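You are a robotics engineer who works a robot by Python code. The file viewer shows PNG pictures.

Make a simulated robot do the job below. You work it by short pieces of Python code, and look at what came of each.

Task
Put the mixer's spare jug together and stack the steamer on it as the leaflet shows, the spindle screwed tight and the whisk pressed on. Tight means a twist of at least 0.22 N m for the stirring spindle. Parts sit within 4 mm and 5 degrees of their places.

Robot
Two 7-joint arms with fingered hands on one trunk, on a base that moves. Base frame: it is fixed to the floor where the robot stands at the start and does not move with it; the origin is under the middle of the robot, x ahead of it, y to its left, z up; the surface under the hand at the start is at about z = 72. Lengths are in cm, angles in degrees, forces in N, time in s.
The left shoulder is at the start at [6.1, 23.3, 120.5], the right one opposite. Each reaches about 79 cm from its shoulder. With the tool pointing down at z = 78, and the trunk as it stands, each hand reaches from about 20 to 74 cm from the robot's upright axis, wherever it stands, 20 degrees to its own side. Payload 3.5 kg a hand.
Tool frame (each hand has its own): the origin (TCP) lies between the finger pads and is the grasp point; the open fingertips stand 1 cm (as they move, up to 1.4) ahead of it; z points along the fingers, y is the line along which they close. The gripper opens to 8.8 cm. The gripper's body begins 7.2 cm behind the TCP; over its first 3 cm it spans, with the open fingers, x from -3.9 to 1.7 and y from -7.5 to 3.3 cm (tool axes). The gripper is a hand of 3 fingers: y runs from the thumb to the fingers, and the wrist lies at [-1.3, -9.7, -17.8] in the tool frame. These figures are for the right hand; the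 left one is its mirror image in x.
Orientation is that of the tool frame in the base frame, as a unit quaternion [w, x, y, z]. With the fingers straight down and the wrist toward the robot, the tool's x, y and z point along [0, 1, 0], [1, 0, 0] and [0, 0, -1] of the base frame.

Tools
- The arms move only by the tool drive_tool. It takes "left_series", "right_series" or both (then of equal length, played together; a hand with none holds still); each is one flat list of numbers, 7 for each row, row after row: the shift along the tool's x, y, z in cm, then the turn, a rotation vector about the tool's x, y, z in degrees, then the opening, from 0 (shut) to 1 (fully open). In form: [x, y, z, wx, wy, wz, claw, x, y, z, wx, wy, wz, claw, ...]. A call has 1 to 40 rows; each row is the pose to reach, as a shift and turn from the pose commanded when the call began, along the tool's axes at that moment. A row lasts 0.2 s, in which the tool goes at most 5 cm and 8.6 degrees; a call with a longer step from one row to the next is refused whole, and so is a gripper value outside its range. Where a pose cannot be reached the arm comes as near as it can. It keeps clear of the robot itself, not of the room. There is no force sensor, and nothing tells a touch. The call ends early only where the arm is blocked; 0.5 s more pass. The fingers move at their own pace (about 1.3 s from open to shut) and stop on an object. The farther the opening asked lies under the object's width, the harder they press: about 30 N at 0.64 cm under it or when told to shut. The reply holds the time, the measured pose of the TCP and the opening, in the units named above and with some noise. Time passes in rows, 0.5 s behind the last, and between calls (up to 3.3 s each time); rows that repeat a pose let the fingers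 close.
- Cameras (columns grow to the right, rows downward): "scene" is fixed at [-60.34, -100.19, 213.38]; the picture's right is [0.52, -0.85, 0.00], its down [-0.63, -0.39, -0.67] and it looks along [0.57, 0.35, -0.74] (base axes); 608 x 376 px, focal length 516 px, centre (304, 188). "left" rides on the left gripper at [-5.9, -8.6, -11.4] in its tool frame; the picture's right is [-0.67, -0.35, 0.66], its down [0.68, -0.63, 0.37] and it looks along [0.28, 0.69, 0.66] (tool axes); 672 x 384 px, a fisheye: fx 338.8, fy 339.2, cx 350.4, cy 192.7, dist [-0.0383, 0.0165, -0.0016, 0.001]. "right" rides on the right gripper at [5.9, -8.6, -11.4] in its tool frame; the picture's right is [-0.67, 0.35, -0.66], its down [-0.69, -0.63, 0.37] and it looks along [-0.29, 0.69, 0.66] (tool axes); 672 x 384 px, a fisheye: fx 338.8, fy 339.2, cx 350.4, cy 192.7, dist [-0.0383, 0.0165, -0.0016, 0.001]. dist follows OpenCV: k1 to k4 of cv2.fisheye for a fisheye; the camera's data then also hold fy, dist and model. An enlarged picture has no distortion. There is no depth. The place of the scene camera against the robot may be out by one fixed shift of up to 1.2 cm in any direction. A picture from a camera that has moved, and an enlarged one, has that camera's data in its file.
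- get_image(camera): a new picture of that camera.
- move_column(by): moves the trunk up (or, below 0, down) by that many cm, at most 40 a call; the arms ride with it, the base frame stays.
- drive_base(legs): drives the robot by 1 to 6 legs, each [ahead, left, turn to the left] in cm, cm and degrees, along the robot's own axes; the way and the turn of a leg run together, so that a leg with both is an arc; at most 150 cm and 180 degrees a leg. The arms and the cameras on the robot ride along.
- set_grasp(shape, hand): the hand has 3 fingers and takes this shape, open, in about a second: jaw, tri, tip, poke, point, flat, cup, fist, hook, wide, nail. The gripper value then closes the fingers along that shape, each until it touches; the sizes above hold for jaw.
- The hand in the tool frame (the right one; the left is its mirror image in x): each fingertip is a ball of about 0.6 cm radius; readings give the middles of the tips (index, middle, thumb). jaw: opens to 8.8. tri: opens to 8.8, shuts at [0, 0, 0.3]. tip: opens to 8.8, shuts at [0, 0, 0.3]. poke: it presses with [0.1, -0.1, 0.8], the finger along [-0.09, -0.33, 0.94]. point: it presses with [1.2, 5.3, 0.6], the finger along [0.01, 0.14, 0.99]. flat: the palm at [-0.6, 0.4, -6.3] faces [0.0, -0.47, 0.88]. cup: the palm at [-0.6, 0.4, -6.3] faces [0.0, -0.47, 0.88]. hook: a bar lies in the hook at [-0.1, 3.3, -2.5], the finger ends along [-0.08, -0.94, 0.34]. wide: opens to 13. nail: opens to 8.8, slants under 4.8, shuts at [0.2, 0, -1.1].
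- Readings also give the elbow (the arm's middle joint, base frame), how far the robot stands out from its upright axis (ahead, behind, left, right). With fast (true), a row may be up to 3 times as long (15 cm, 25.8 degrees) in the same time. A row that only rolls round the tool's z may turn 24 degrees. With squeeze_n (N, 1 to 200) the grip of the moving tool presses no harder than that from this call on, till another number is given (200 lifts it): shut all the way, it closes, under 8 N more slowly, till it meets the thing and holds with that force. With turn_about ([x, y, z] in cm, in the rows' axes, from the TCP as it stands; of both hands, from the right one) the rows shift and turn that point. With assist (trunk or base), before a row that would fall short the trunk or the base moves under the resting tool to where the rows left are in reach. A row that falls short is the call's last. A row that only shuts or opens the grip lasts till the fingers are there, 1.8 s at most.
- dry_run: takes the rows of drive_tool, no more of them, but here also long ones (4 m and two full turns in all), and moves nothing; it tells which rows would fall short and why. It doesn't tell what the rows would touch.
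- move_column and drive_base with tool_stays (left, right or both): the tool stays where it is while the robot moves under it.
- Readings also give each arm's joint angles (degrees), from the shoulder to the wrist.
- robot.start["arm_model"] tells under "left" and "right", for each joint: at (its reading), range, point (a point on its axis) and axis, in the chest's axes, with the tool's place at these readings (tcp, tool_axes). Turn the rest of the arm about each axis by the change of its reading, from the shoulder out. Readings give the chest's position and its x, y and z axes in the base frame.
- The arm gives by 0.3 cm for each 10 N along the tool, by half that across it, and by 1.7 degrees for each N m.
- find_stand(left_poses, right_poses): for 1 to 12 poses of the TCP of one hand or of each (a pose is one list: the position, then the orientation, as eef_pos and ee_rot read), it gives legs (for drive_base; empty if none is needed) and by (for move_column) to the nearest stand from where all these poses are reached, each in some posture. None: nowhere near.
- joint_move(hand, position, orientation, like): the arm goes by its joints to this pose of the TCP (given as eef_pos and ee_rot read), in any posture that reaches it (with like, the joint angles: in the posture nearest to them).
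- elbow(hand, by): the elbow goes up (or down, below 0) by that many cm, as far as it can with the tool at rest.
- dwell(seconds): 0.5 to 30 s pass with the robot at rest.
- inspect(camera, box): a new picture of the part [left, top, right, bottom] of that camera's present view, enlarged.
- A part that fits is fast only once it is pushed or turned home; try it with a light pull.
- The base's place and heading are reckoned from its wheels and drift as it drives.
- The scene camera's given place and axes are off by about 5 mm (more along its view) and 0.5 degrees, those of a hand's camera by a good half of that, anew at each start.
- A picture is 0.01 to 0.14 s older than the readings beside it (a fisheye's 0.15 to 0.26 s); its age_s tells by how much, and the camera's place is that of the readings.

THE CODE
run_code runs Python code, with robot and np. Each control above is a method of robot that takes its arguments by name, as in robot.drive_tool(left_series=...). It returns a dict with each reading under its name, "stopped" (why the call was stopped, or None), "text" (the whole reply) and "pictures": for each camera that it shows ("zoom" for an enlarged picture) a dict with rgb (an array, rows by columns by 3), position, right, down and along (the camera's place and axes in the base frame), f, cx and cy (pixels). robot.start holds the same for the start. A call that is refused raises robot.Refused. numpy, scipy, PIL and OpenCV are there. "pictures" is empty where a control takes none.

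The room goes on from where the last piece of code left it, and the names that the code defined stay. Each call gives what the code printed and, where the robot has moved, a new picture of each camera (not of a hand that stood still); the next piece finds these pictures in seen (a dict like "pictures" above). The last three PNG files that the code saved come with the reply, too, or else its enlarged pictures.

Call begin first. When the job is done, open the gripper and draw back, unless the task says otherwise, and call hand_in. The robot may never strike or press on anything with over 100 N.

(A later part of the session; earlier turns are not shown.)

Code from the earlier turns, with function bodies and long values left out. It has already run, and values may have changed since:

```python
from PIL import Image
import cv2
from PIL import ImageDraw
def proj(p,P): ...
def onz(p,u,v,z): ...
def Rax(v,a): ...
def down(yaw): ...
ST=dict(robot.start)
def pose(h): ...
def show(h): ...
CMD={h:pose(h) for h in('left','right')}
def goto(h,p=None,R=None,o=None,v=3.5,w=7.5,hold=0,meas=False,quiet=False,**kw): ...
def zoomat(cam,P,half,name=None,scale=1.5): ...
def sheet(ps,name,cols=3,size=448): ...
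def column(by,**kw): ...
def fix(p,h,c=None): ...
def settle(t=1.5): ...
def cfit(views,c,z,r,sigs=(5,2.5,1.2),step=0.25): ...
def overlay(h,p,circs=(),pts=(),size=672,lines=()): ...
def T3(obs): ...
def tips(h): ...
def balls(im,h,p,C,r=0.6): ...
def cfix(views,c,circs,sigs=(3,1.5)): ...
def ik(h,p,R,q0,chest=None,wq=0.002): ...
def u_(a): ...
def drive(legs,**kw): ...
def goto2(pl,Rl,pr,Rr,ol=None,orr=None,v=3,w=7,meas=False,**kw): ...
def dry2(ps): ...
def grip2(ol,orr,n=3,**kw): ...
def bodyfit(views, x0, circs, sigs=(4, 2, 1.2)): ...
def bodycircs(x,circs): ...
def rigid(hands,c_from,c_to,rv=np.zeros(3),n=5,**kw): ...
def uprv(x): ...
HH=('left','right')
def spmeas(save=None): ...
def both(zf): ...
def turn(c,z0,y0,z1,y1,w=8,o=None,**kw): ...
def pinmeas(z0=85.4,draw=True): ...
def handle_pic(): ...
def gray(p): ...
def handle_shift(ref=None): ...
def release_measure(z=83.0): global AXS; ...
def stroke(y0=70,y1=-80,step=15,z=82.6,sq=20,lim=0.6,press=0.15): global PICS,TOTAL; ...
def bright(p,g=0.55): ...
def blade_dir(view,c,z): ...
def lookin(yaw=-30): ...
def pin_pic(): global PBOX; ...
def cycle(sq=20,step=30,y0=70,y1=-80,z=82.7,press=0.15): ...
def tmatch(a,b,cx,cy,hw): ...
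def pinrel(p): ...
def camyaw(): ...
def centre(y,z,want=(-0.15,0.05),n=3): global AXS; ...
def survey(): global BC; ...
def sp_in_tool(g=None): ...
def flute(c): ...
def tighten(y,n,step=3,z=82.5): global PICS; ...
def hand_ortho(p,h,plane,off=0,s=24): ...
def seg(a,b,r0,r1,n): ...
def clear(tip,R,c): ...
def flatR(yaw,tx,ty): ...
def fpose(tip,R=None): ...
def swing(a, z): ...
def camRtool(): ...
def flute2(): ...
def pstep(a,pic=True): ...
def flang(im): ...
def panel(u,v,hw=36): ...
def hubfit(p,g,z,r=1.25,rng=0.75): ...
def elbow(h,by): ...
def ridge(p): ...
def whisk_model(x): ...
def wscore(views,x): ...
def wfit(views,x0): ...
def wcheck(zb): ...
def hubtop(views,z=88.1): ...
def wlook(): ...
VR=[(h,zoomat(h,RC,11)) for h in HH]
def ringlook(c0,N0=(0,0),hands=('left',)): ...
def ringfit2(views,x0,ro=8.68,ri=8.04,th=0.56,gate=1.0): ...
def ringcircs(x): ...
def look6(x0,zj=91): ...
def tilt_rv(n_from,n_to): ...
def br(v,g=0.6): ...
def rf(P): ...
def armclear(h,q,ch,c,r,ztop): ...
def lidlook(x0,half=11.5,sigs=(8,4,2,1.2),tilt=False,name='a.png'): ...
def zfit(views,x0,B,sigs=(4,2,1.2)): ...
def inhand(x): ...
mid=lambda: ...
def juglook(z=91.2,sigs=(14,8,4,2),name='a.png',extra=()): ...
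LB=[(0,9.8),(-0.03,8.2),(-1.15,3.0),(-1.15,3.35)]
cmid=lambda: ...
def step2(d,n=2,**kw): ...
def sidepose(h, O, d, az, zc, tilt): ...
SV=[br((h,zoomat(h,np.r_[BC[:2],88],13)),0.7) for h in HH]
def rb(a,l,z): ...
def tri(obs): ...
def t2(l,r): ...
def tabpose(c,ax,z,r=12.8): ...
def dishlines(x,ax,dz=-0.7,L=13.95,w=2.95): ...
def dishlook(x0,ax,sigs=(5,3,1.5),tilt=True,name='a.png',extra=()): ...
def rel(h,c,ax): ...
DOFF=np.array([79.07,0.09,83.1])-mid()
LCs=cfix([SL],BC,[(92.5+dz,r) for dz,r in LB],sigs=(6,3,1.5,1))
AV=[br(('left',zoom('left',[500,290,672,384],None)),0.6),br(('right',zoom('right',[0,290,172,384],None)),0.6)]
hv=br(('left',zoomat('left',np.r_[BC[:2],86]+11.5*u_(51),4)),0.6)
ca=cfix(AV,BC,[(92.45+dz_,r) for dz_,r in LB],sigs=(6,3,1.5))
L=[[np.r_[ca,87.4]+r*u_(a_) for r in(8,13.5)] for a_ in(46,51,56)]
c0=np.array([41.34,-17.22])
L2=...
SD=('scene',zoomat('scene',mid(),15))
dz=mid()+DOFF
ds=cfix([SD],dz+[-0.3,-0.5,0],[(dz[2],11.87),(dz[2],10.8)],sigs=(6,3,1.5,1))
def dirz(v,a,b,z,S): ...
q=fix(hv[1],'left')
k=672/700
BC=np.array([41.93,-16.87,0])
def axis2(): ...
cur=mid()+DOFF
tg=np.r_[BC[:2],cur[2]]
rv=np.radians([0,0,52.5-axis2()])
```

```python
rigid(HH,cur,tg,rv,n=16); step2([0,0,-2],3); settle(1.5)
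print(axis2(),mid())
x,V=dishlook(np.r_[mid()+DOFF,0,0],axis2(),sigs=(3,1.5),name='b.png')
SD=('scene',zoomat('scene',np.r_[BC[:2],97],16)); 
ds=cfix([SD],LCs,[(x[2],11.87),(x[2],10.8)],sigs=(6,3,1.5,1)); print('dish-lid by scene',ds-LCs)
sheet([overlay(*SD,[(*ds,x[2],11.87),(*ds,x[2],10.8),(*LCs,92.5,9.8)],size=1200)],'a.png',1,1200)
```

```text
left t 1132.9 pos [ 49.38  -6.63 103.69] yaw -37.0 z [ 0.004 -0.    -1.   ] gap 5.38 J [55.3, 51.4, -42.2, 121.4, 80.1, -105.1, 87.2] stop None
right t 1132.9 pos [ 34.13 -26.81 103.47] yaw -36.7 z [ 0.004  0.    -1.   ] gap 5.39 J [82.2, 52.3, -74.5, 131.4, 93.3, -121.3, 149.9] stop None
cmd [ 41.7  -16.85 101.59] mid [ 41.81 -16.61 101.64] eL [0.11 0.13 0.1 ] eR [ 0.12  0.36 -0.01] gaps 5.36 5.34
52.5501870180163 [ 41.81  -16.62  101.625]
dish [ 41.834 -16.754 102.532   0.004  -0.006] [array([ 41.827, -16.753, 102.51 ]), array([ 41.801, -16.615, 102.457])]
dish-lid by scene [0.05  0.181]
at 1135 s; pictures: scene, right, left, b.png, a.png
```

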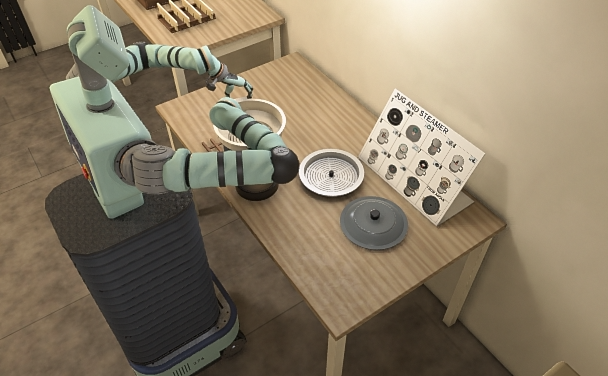

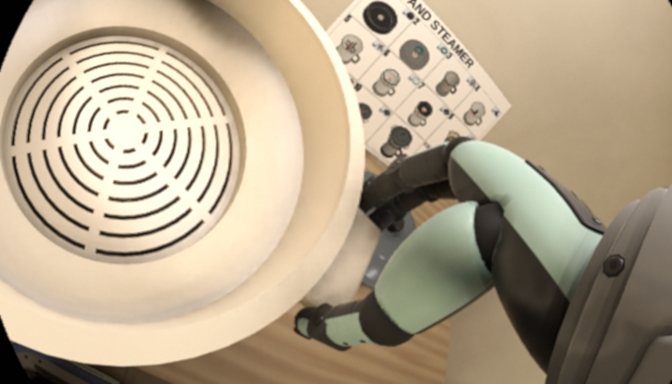

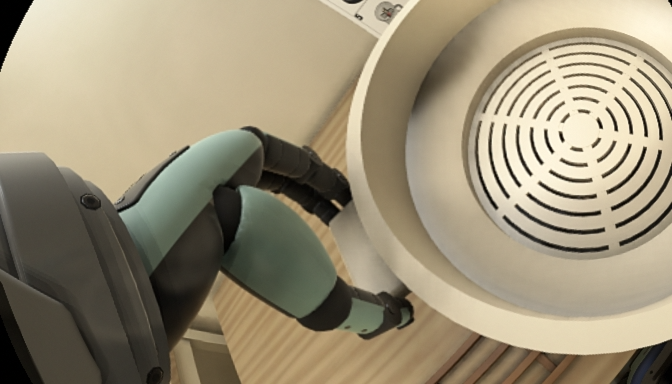

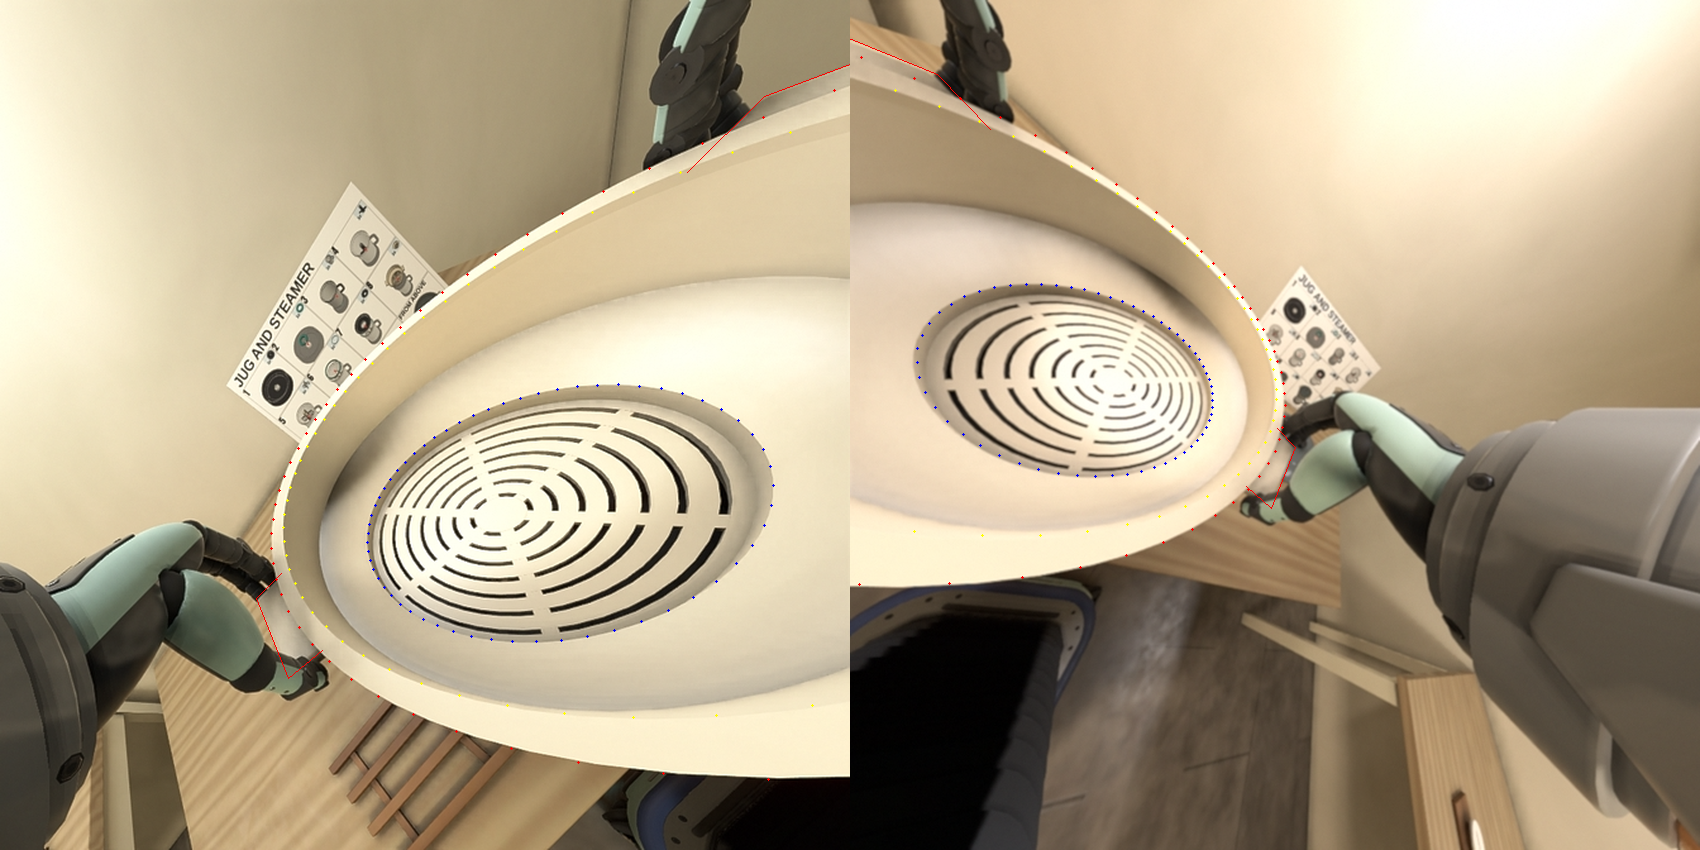

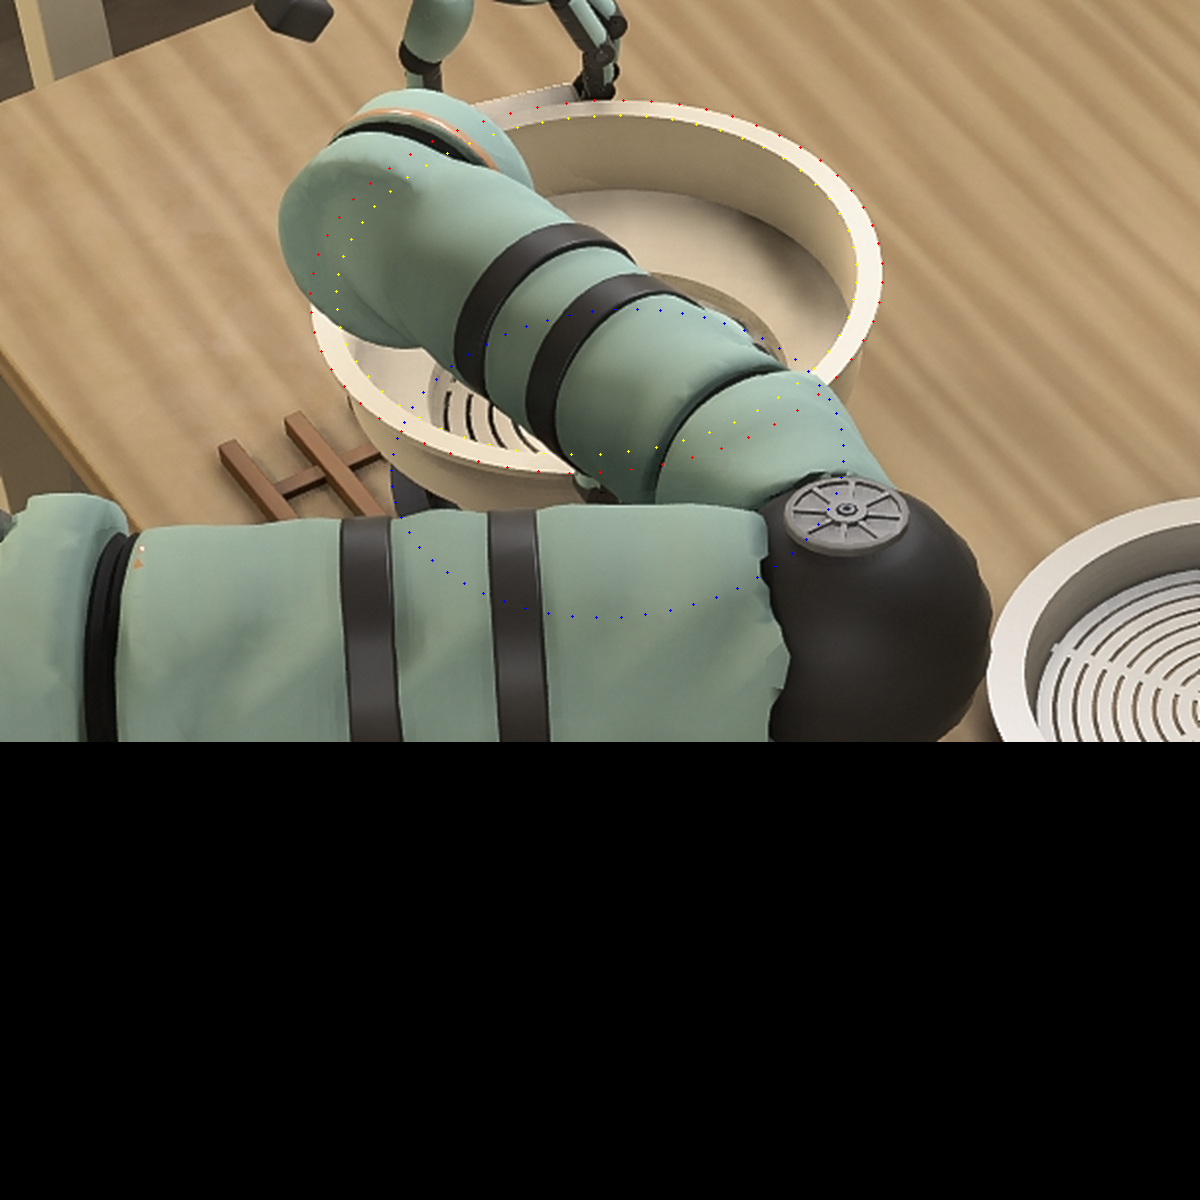

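```python
step2([0.02,-0.17,-0.6],3)
for i in range(9):
    e=step2([0,0,-0.35])
    if e[0][2]+e[1][2]>0.42: break
settle(0.8)
x,V=dishlook(np.r_[mid()+DOFF,0,0],axis2(),sigs=(3,1.5))
```

```text
cmd [ 41.72 -17.02 100.99] mid [ 41.88 -16.79 100.91] eL [ 0.1   0.17 -0.1 ] eR [ 0.23  0.3  -0.06] gaps 5.26 5.34
cmd [ 41.72 -17.02 100.64] mid [ 41.88 -16.77 100.7 ] eL [ 0.19  0.23 -0.01] eR [0.14 0.27 0.13] gaps 5.26 5.34
cmd [ 41.72 -17.02 100.29] mid [ 41.81 -16.84 100.38] eL [ 0.05  0.2  -0.03] eR [0.14 0.17 0.2 ] gaps 5.22 5.33
cmd [ 41.72 -17.02  99.94] mid [ 41.83 -16.84 100.02] eL [ 0.04  0.21 -0.  ] eR [0.19 0.16 0.16] gaps 5.17 5.33
cmd [ 41.72 -17.02  99.59] mid [ 41.82 -16.9   99.55] eL [ 0.04  0.01 -0.08] eR [ 0.18  0.24 -0.  ] gaps 5.17 5.33
cmd [ 41.72 -17.02  99.24] mid [ 41.82 -16.92  99.24] eL [ 0.16  0.08 -0.  ] eR [ 0.05  0.14 -0.  ] gaps 5.38 5.33
cmd [ 41.72 -17.02  98.89] mid [ 41.79 -16.88  98.82] eL [ 0.09  0.15 -0.01] eR [ 0.06  0.14 -0.13] gaps 5.38 5.26
cmd [ 41.72 -17.02  98.54] mid [ 41.81 -16.82  98.7 ] eL [-0.    0.13  0.21] eR [0.19 0.29 0.11] gaps 5.38 5.26
cmd [ 41.72 -17.02  98.19] mid [ 41.7  -16.84  98.38] eL [-0.    0.14  0.2 ] eR [-0.02  0.24  0.19] gaps 5.38 5.21
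cmd [ 41.72 -17.02  97.84] mid [ 41.74 -16.86  98.27] eL [-0.13  0.12  0.33] eR [0.18 0.22 0.53] gaps 5.38 5.17
dish [ 41.86  -16.816  99.361   0.011   0.   ] [array([ 41.705, -16.849,  99.358]), array([ 41.869, -16.79 ,  99.265])]
at 1144 s; pictures: scene, right, left, a.png
```

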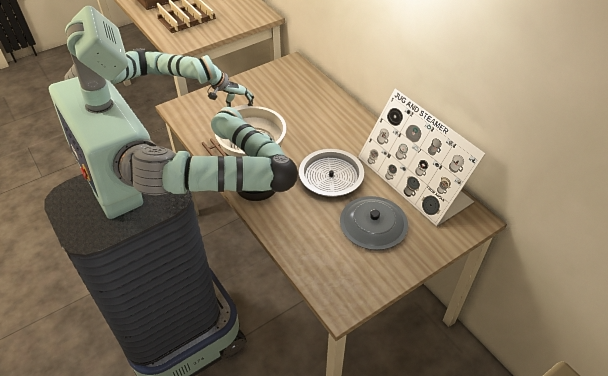

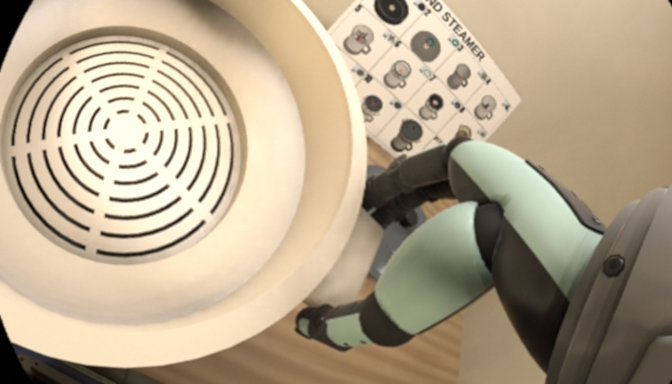

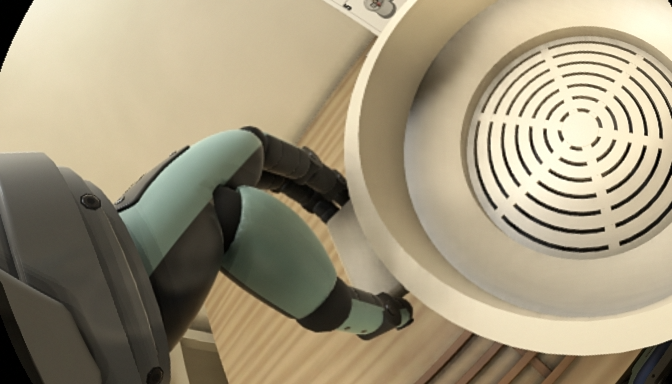

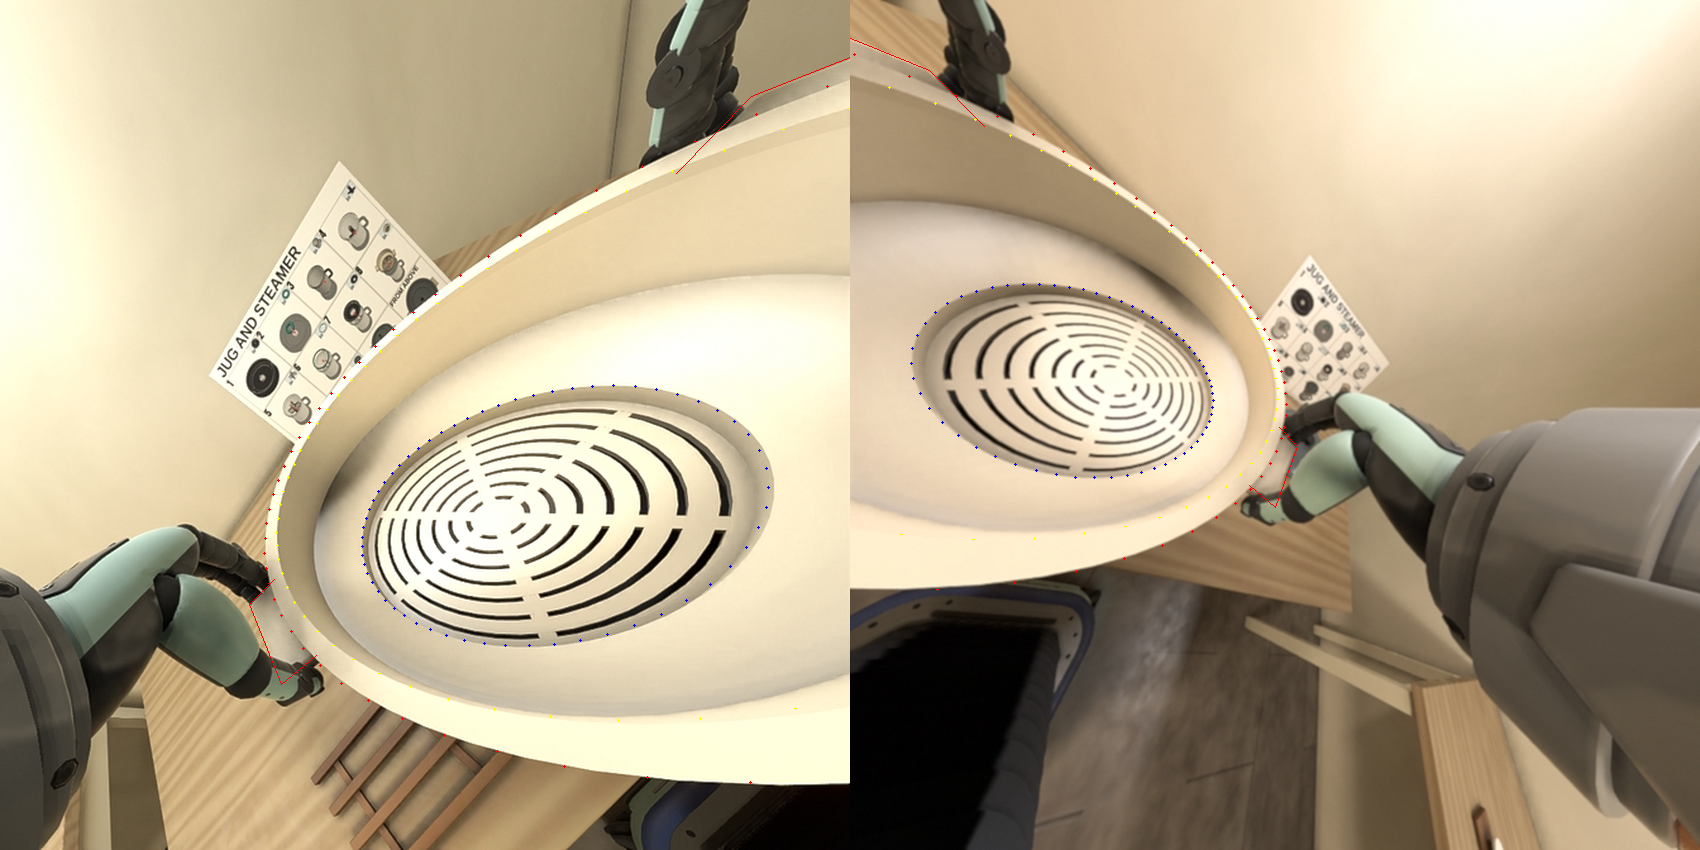

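```python
step2([0,0,0.4])
grip2(0.85,0.85,5)
a=[CMD['left'][0]+2*u_(52.5)+[0,0,4],CMD['left'][1],CMD['right'][0]-2*u_(52.5)+[0,0,4],CMD['right'][1]]
goto2(*a,v=1.5)
goto2(a[0]+12*u_(66),-60,a[2]-12*u_(80),5,0.3,0.3)
pl,Rl=sidepose('left',BC,38,-127.5,95,22); print(pl,Rl[:,2])
pr,Rr=sidepose('right',BC,36,60,95,25); print(pr,Rr[:,2])
dry2([(pl+[0,0,14],Rl,pr+[0,0,14],Rr),(pl,Rl,pr,Rr)])
```

```text
cmd [ 41.72 -17.02  98.24] mid [ 41.76 -16.8   98.42] eL [0.02 0.16 0.11] eR [0.08 0.28 0.25] gaps 5.36 5.4
left t 1146.8 pos [49.4  -6.87 98.45] yaw -36.9 z [ 0.002  0.001 -1.   ] gap 7.48 J [48.9, 48.8, -44.9, 119.5, 69.4, -99.0, 83.5] stop None
right t 1146.8 pos [ 34.11 -26.88  98.15] yaw -36.8 z [ 0.001 -0.002 -1.   ] gap 7.47 J [74.3, 49.4, -77.2, 129.4, 82.4, -119.5, 148.7] stop None
left t 1148.3 pos [ 50.78  -4.98 102.41] yaw -37.0 z [ 0.002  0.001 -1.   ] gap 7.48 J [51.6, 53.2, -40.3, 120.4, 77.9, -101.2, 82.2] stop None
right t 1148.3 pos [ 32.86 -28.61 102.26] yaw -36.8 z [ 0.003 -0.001 -1.   ] gap 7.47 J [78.4, 55.7, -74.0, 133.9, 89.6, -119.6, 147.6] stop None
left t 1151.1 pos [ 55.43   5.85 102.27] yaw -59.7 z [ 0.005 -0.003 -1.   ] gap 2.7 J [35.1, 68.0, -22.7, 111.3, 96.9, -78.3, 25.5] stop None
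right t 1151.1 pos [ 30.77 -40.26 102.26] yaw 4.9 z [ 0.003 -0.006 -1.   ] gap 2.4 J [56.1, 86.4, -57.0, 127.1, 82.6, -57.5, 50.7] stop None
[64.169 -0.285 87.652] [-0.184 -0.326 -0.927]
[ 36.344 -41.741  88.303] [ 0.26   0.333 -0.906]
left hand would fall short: row 2 (row 2: the arm is stretched; short by 12.9 cm and 1.0 degrees; the last pose is in reach with the trunk moved by -15.0 cm; with assist the robot looks for a place from which the rows are in reach)
left fingertips at the last pose, as now bent (base frame): [[62.8, -1.6, 88.0], [64.1, -2.2, 88.1], [65.1, 1.4, 86.7]]
right fingertips at the last pose, as now bent (base frame): [[37.3, -39.7, 88.8], [38.4, -40.6, 88.8], [35.4, -42.8, 87.2]]
at 1151 s; pictures: scene, right, left
```

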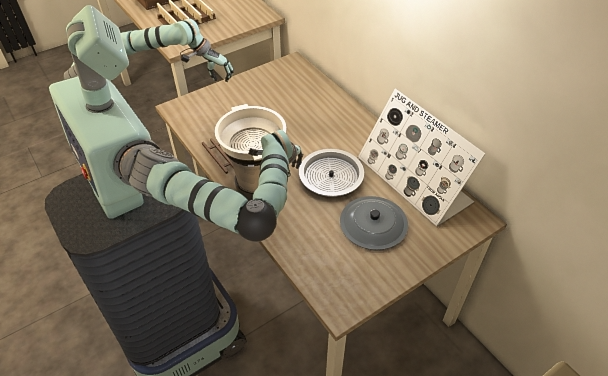

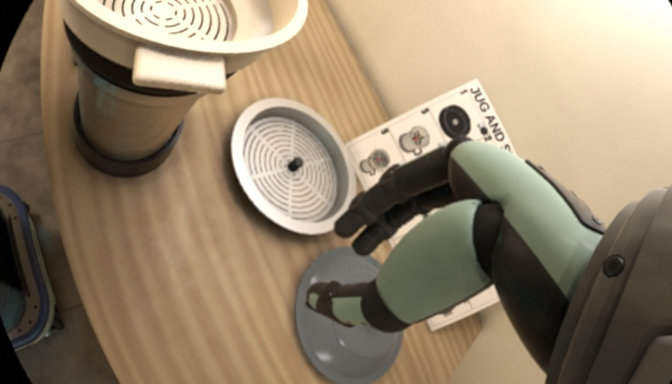

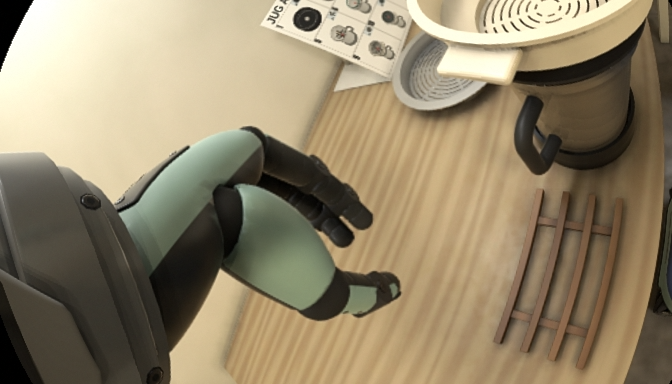

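```python
Rl=down(-80)@Rax([1,0,0],-10)
if (Rl@[0,0,1])@u_(-80)<0: Rl=down(-80)@Rax([1,0,0],10)
pl=np.r_[BC[:2],99.5]+29*u_(52.5)-Rl@[-5.9,-8.6,-11.4]; print(pl,rf(pl))
dry2([(pl+[0,0,12],Rl,pr+[0,0,14],Rr),(pl,Rl,pr,Rr)])
```

```text
[67.209 -3.128 89.767] [62.3 23.6]
every row is in reach
left fingertips at the last pose, as now bent (base frame): [[67.1, -5.0, 89.7], [68.5, -4.7, 89.8], [66.9, -1.1, 89.2]]
right fingertips at the last pose, as now bent (base frame): [[37.3, -39.7, 88.8], [38.4, -40.6, 88.8], [35.4, -42.8, 87.2]]
at 1151 s; pictures: scene
```

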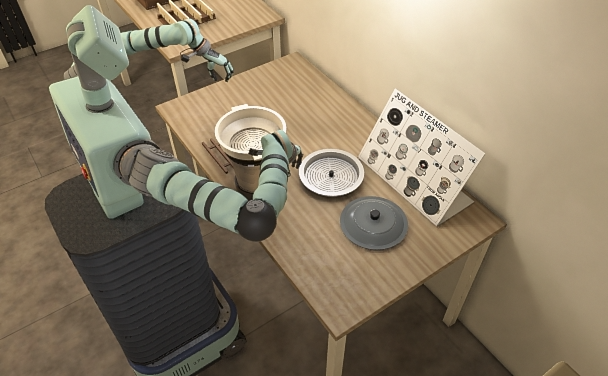

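```python
goto2(pl+[0,0,12],Rl,pr+[0,0,14],Rr); goto2(pl,Rl,pr,Rr); settle(1.5)
SV2=[br((h,zoomat(h,np.r_[BC[:2],90],15)),0.8) for h in HH]
def level_view(v,O,half,size=850):
    # re-project to an upright view
    h,p=v; q=fix(p,h); o=np.array(q['position']); a=np.array(O)-o; d=np.linalg.norm(a); a[2]=0; dh=np.linalg.norm(a); a/=dh
    r=np.cross(a,[0,0,1]); g=np.linspace(-half,half,size); X,Z=np.meshgrid(g,-g)
    P=np.array(O)+X.ravel()[:,None]*r+Z.ravel()[:,None]*np.array([0,0,1.])
    uv=proj(q,P).astype(np.float32).reshape(size,size,2)
    im=Image.fromarray(cv2.remap(p['rgb'],uv[...,0],uv[...,1],cv2.INTER_CUBIC)); dr=ImageDraw.Draw(im)
    for y in range(0,size,12): dr.line([size/2,y,size/2,y+3],fill='red')
    for z in range(int(O[2]-half)+1,int(O[2]+half)+1):
        if z%2==0: y=(O[2]+half-z)/(2*half)*size; dr.line([0,y,14,y],fill='red'); dr.text((16,y-5),str(z),fill='red')
    print(h,'azimuth of camera',np.degrees(np.arctan2(-a[1],-a[0])).round(1),'dist',dh.round(1),'z',o[2].round(1))
    return im
sheet([level_view(v_,np.r_[BC[:2],86],20) for v_ in SV2],'a.png',2,850)
```

```text
left t 1154.4 pos [ 67.43  -2.93 101.67] yaw -79.7 z [ 0.035 -0.171 -0.985] gap 2.7 J [55.8, 44.1, -24.1, 64.0, 110.2, -82.1, -21.1] stop None
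right t 1154.4 pos [ 36.54 -41.4  102.36] yaw 51.6 z [ 0.264  0.33  -0.906] gap 2.4 J [41.6, 69.0, -37.7, 91.6, 148.8, -63.8, -51.3] stop None
left t 1156.3 pos [67.25 -2.93 89.7 ] yaw -79.9 z [ 0.033 -0.171 -0.985] gap 2.7 J [49.3, 35.4, -22.9, 52.2, 104.7, -72.6, -39.0] stop None
right t 1156.3 pos [ 36.62 -41.39  88.36] yaw 51.7 z [ 0.262  0.333 -0.906] gap 2.4 J [33.7, 54.9, -39.2, 76.3, 145.0, -64.1, -68.1] stop None
left azimuth of camera 53.2 dist 29.1 z 99.8
right azimuth of camera -121.0 dist 35.5 z 95.0
at 1158 s; pictures: scene, right, left, a.png
```

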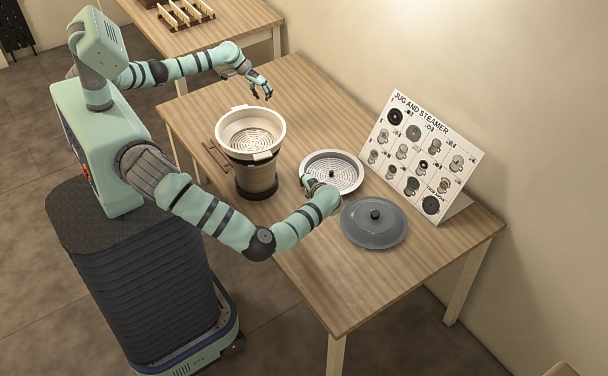

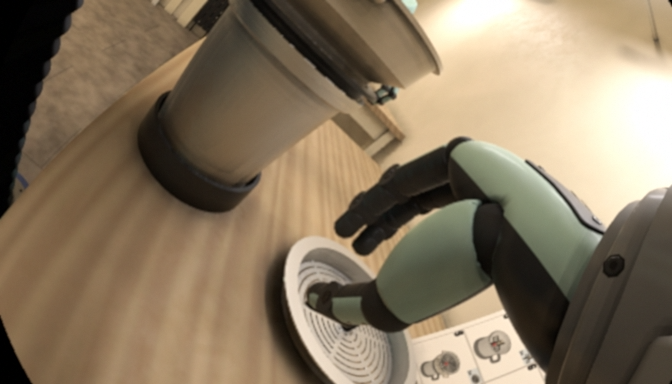

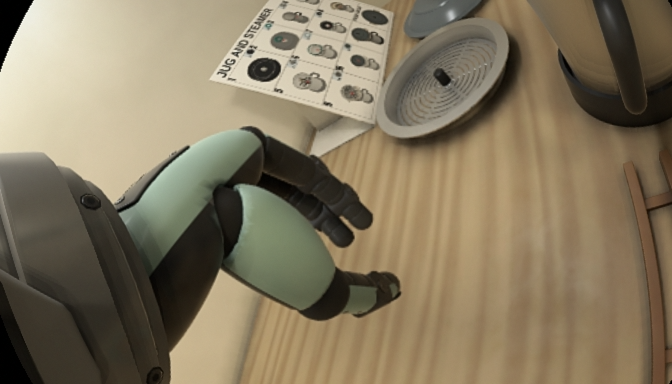

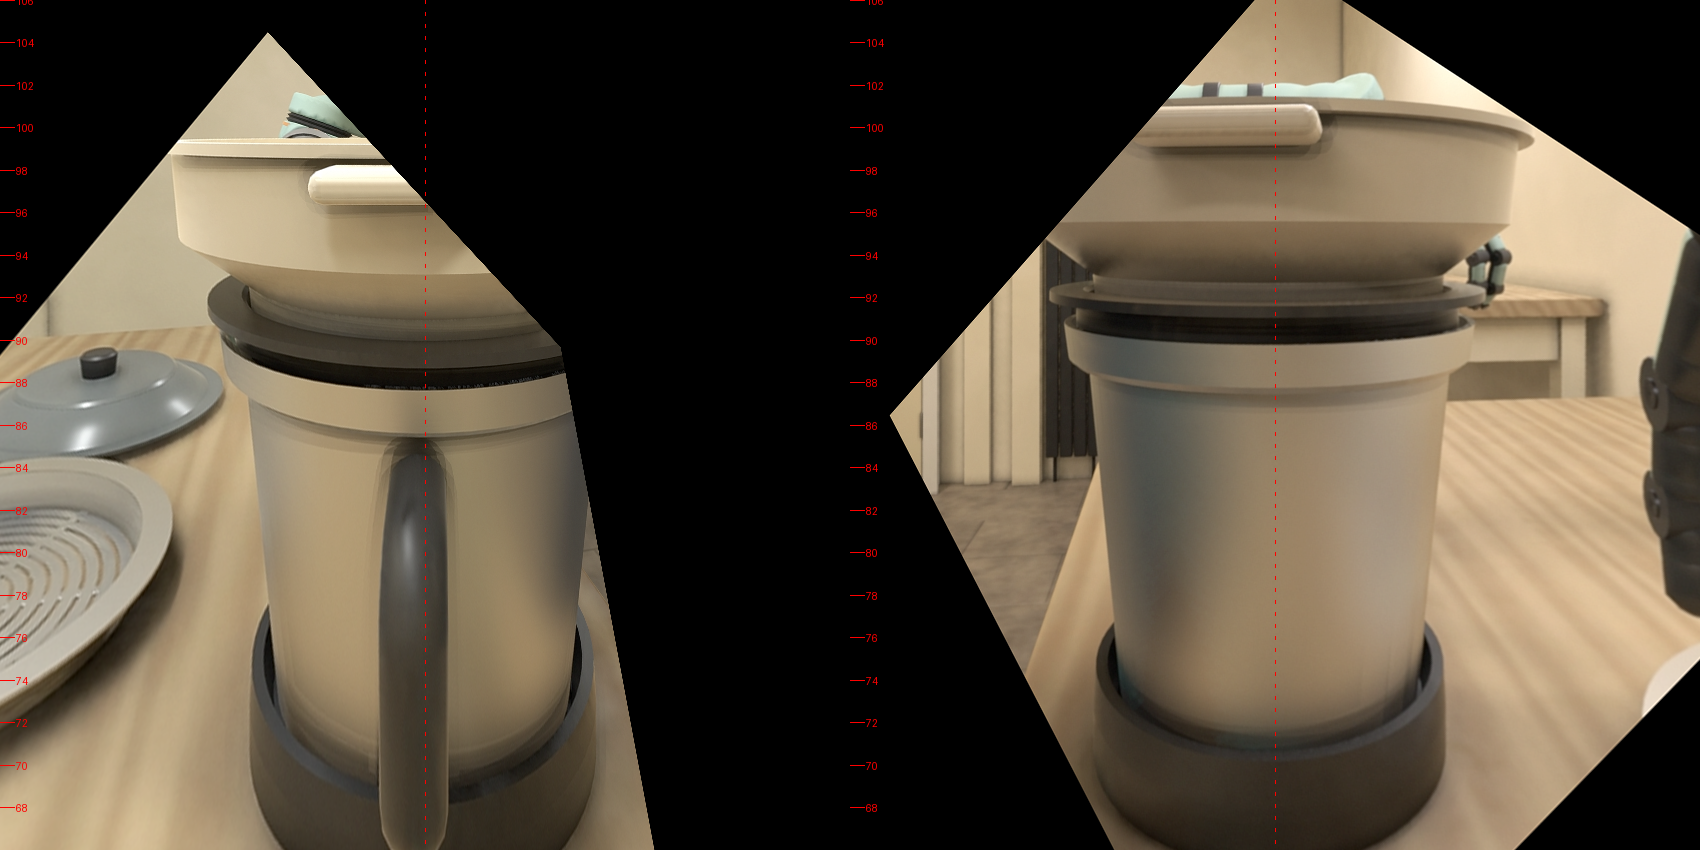

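```python
goto2(pl+[0,0,16],Rl,pr+[0,0,8],Rr)
goto2(rb(52,32,108),-60,rb(52,-24,97),0,0.3,0.35)
drive([[0,-4,0],[7,0,0]])
x0,y0,t0=ST['robot x, y, heading']
TC=np.array([59.5,-38.5,74.6]); print(rf(TC),rf(BC))
settle(1.2)
TV=[(h,zoomat(h,TC,14)) for h in HH]
sheet([overlay(*v_,size=850) for v_ in TV],'a.png',2,850)
```

```text
left t 1159.7 pos [ 67.27  -2.79 105.62] yaw -79.9 z [ 0.033 -0.169 -0.985] gap 2.7 J [58.9, 45.9, -23.6, 65.6, 112.1, -86.1, -16.2] stop None
right t 1159.7 pos [ 36.65 -41.47  96.39] yaw 52.1 z [ 0.258  0.331 -0.908] gap 2.4 J [38.2, 63.9, -39.2, 86.6, 147.2, -63.3, -58.3] stop None
left t 1162.6 pos [ 61.06   8.79 108.03] yaw -60.2 z [-0.001 -0.004 -1.   ] gap 2.7 J [44.5, 70.7, -21.9, 97.2, 110.5, -84.7, 15.9] stop None
right t 1162.6 pos [ 39.25 -42.53  97.09] yaw 0.2 z [ 0.003 -0.006 -1.   ] gap 2.76 J [63.4, 71.4, -68.0, 107.2, 76.1, -54.5, 51.2] stop None
robot [5.55, -6.75, -23.4] L [65.98, 2.47, 107.85] R [44.08, -48.9, 96.93] [57.6, 26.2, 57.0, 54.7]
[62.1 -7.7] [37.4  5.2]
at 1166 s; pictures: scene, right, left, a.png
```

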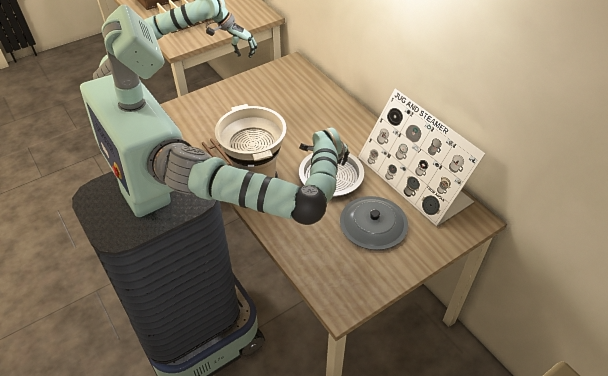

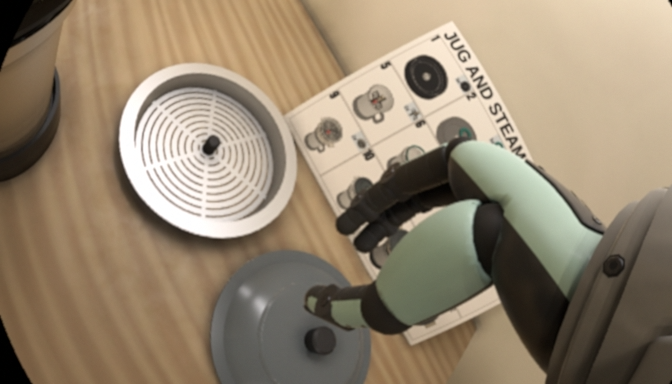

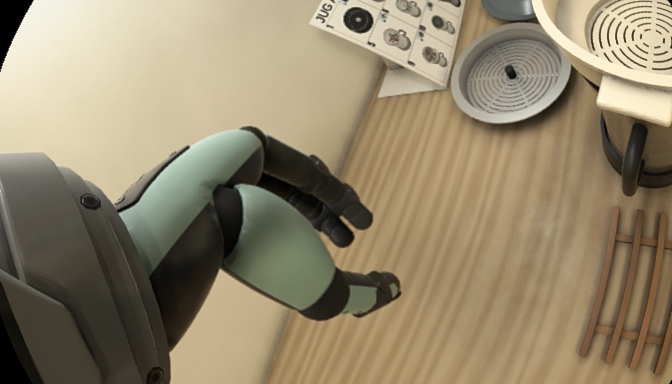

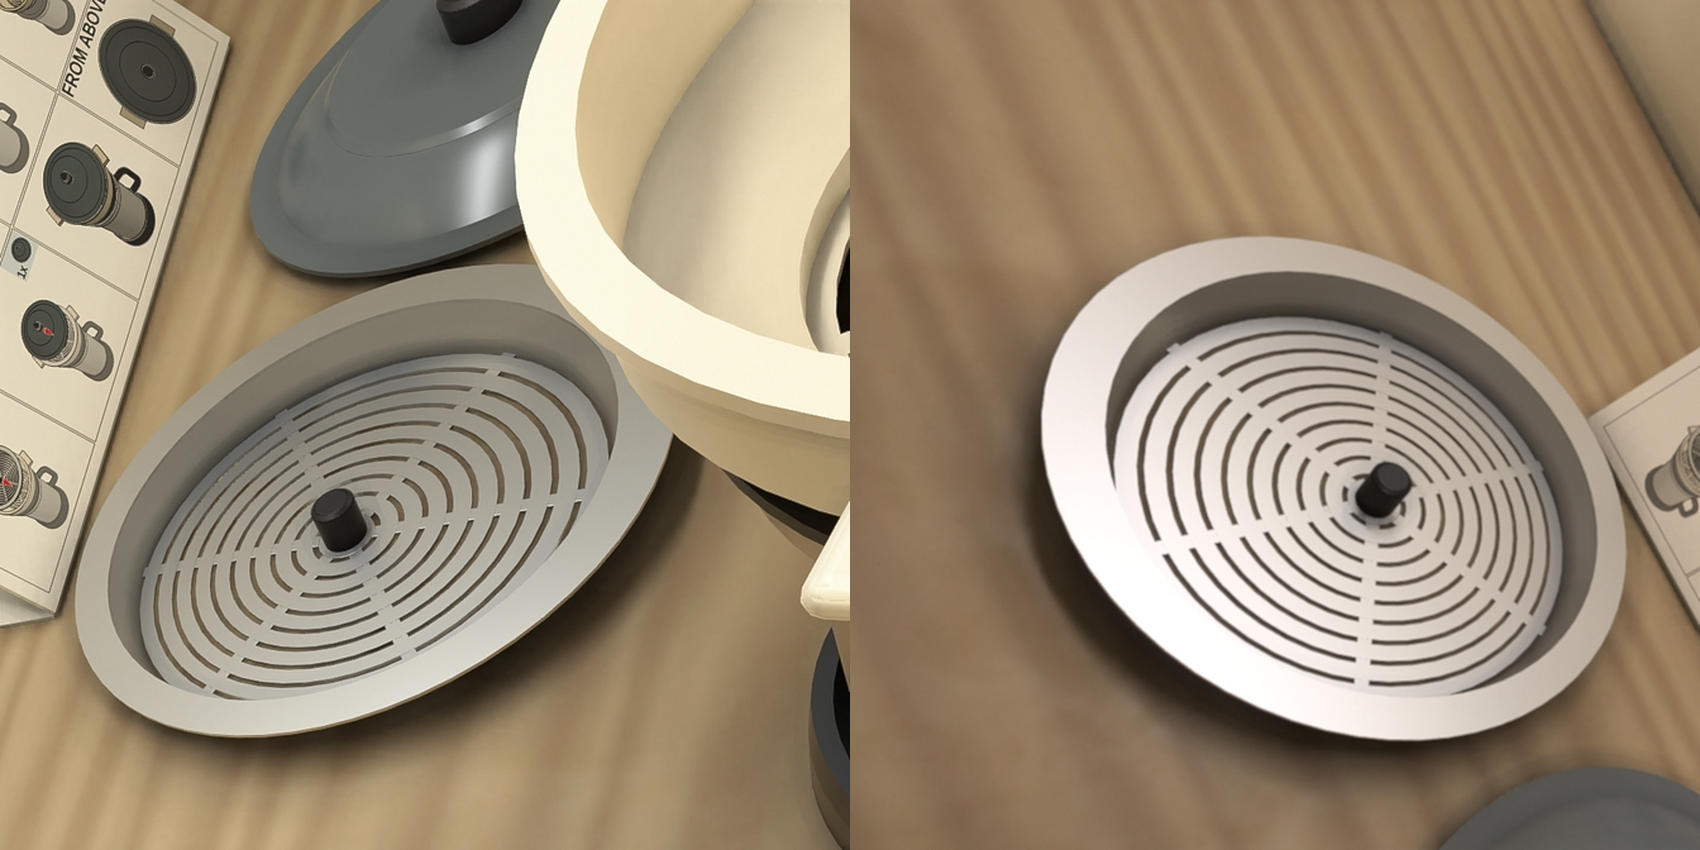

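```python
k=672/850
kt=T3([(TV[0],335*k,502*k),(TV[1],(1388-850)*k,477*k)]); print('knob top',kt)
print(cfit(TV,kt[0][:2],74.6,12.15,sigs=(6,3,1.5))); print(cfit(TV,kt[0][:2],74.6,10.2,sigs=(6,3,1.5)))
for a_,b_ in[((1384,338),(1363,685)),((1174,348),(1542,628)),((1160,547),(1538,468))]:
    print(dirz(TV[1],(a_[0]-850,a_[1]),(b_[0]-850,b_[1]),72.2,850))
for yw in(-10,10,25):
    q,e=ik('right',np.r_[kt[0][:2],73.6],down(yw),np.array(ST['right_joint angles'])); q2,e2=ik('right',np.r_[BC[:2],100],down(yw),np.array(ST['right_joint angles']))
    print(yw,q.round(0),round(e,2),armclear('right',q,None,BC,14,99.4),q2.round(0),round(e2,2))
```

```text
knob top (array([ 60.024, -38.017,  74.489]), [0.04, 0.04])
(array([ 60.194, -38.155,  74.683,  12.148]), 0.5093105890909656)
(array([ 60.219, -38.143,  74.751,  10.324]), 0.38270214778084216)
(36.9, array([ 67.8, -32.4,  72.2]), array([ 52.9, -43.6,  72.2]))
(96.8, array([ 59. , -28.5,  72.2]), array([ 61.3, -47.9,  72.2]))
(156.1, array([ 51.9, -34.6,  72.2]), array([ 68.9, -42.1,  72.2]))
-10 [ 64.   2. -77.  12.  73. -25.  27.] 0.33 (5.338908329825543, array([ 25.825, -34.131, 106.822])) [  90.   28.  -84.  119.   80. -104.  134.] 0.0
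10 [ 63.   5. -66.  11. 100. -27. -25.] 1.05 (7.5974475740549146, array([ 25.614, -35.567, 106.898])) [ 81.  33. -77. 121.  72. -92. 103.] 0.0
25 [ 63.   6. -65.  11. 116. -33. -50.] 2.07 (8.798326265533987, array([ 25.547, -36.369, 107.074])) [ 79.  36. -75. 120.  72. -79.  80.] 0.0
at 1166 s; pictures: none, as the robot has not moved
```

```python
TC=np.array([60.15,-38.1,74.65]); TA=36.6
goto2(rb(50,40,120),-60,rb(52,-24,104),0)
drive([[1,-9,0]])
column(-11)
x0,y0,t0=ST['robot x, y, heading']; print(rf(TC),rf(BC),rf(np.array(ST['chest position'])))
for yw in(-10,5,20):
    q,e=ik('right',np.r_[TC[:2],73.6],down(yw),np.array(ST['right_joint angles']))
    print(yw,q.round(0),round(e,2),armclear('right',q,None,BC,14,99.4))
show('left');show('right'); print(ST['left_elbow'])
```

```text
left t 1167.8 pos [ 67.17  10.5  120.17] yaw -60.2 z [-0.001 -0.004 -1.   ] gap 2.7 J [55.8, 81.6, -19.8, 84.9, 132.0, -100.7, 12.3] stop None
right t 1167.8 pos [ 43.36 -49.28 104.14] yaw 0.0 z [ 0.    -0.003 -1.   ] gap 2.76 J [70.4, 76.4, -65.5, 109.6, 88.9, -61.1, 49.0] stop None
robot [2.63, -15.12, -23.4] L [64.49, 1.34, 120.18] R [40.68, -58.22, 104.08] [57.3, 25.9, 57.2, 55.6]
chest [5.34, -16.43, 111.06] [0.9022, -0.3886, -0.187] L [64.5, 1.68, 109.25] R [40.74, -57.87, 93.17]
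[61.9  1.7] [36.8 14. ] [ 3.  -0.2]
-10 [ 72.  19. -69.  63.  52. -65.  75.] 0.0 (8.452842018303919, array([ 26.013, -51.429,  97.867]))
5 [ 72.  21. -69.  63.  59. -55.  52.] 0.0 (10.899886904013293, array([ 25.595, -52.62 ,  98.151]))
20 [ 72.  21. -67.  59.  73. -48.  23.] 0.0 (12.626955688010536, array([ 25.566, -52.88 ,  98.342]))
left t 1171.5 pos [ 64.5    1.68 109.25] yaw -60.2 z [-0.002 -0.001 -1.   ] gap 2.7 J [54.0, 94.6, -18.0, 92.9, 138.2, -92.1, 9.6] stop None
right t 1171.5 pos [ 40.74 -57.87  93.17] yaw -0.1 z [-0.003 -0.008 -1.   ] gap 2.76 J [66.1, 81.4, -52.3, 118.5, 88.4, -67.4, 54.0] stop None
[38.94, 26.11, 116.27]
at 1171 s; pictures: scene, right, left
```

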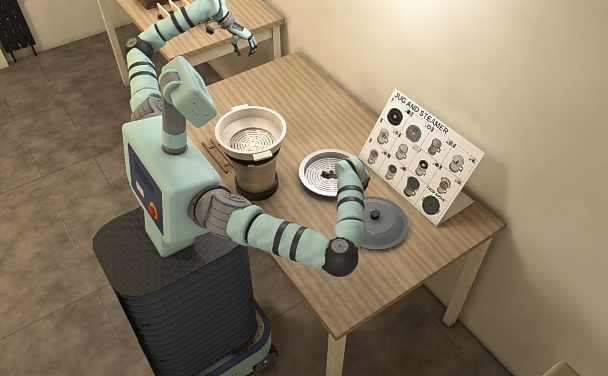

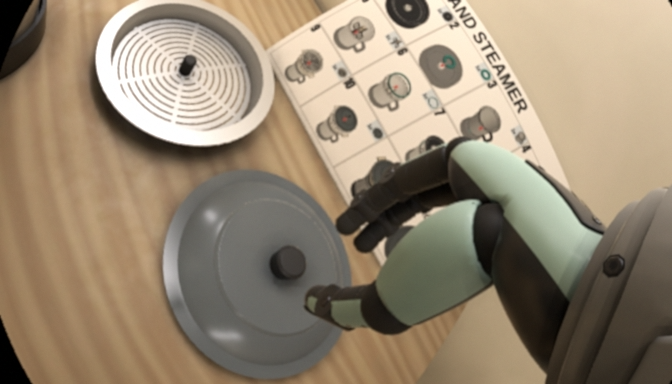

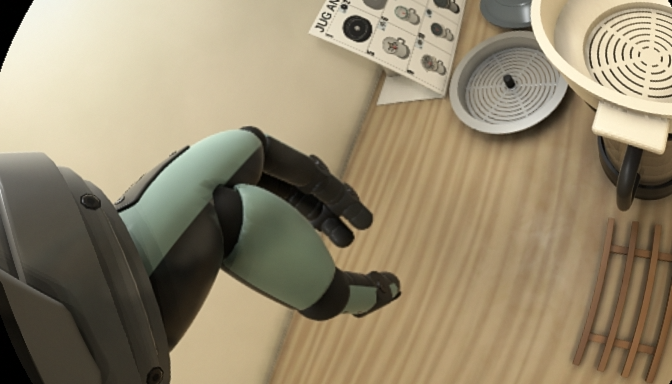

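```python
R=down(15)
goto('right',np.r_[TC[:2],88],R,o=0.36,meas=True); goto('right',np.r_[TC[:2],78.5],R,v=2.5); settle(1.5)
print(ST['right_elbow'],armclear('right',np.array(ST['right_joint angles']),None,BC,14,99.4))
TB=[(0,12.15),(0,10.32)]
def traylook(x0,hands=HH,sigs=(5,3,1.5),tilt=False,name='a.png',extra=(),knob=True):
    V=[(h,zoomat(h,x0[:3],14)) for h in hands]
    x=bodyfit(V,x0,TB,sigs=sigs)[0] if tilt else np.r_[zfit(V,x0,TB,sigs),0,0]
    print('tray',x,[zfit([v_],x,TB,(2.5,1.5)) for v_ in V] if not tilt else '')
    ims=[overlay(*v_,bodycircs(x,TB)+list(extra),size=700) for v_ in V]
    if knob:
        kv=br(('right',zoomat('right',x[:3]-[0,0,1],3)),0.7); ims.append(balls(overlay(*kv,bodycircs(x,[(-0.2,0.8),(-2.5,0.9)]),size=700),*kv,tips('right')))
    sheet(ims,name,len(ims),700 if len(ims)<3 else 620)
    return x,V
x,V=traylook(np.r_[TC,0,0],sigs=(12,6,3,1.5))
```

```text
right t 1174.6 pos [ 60.15 -38.23  88.09] yaw 15.0 z [-0.001  0.008 -1.   ] gap 2.92 J [82.0, 30.9, -61.3, 76.9, 79.6, -69.4, 44.2] stop None
right t 1176.3 pos [ 60.2  -38.05  78.56] yaw 14.9 z [-0.001  0.008 -1.   ] gap 2.92 J [74.3, 25.3, -63.7, 68.8, 69.9, -58.5, 38.2] stop None
[25.23, -54.64, 100.09] (11.98358294124947, array([ 25.603, -54.505, 100.108]))
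tray [ 60.058 -37.934  74.998   0.      0.   ] [array([ 60.142, -37.985,  75.013]), array([ 60.008, -37.894,  74.813])]
at 1178 s; pictures: scene, right, a.png
```

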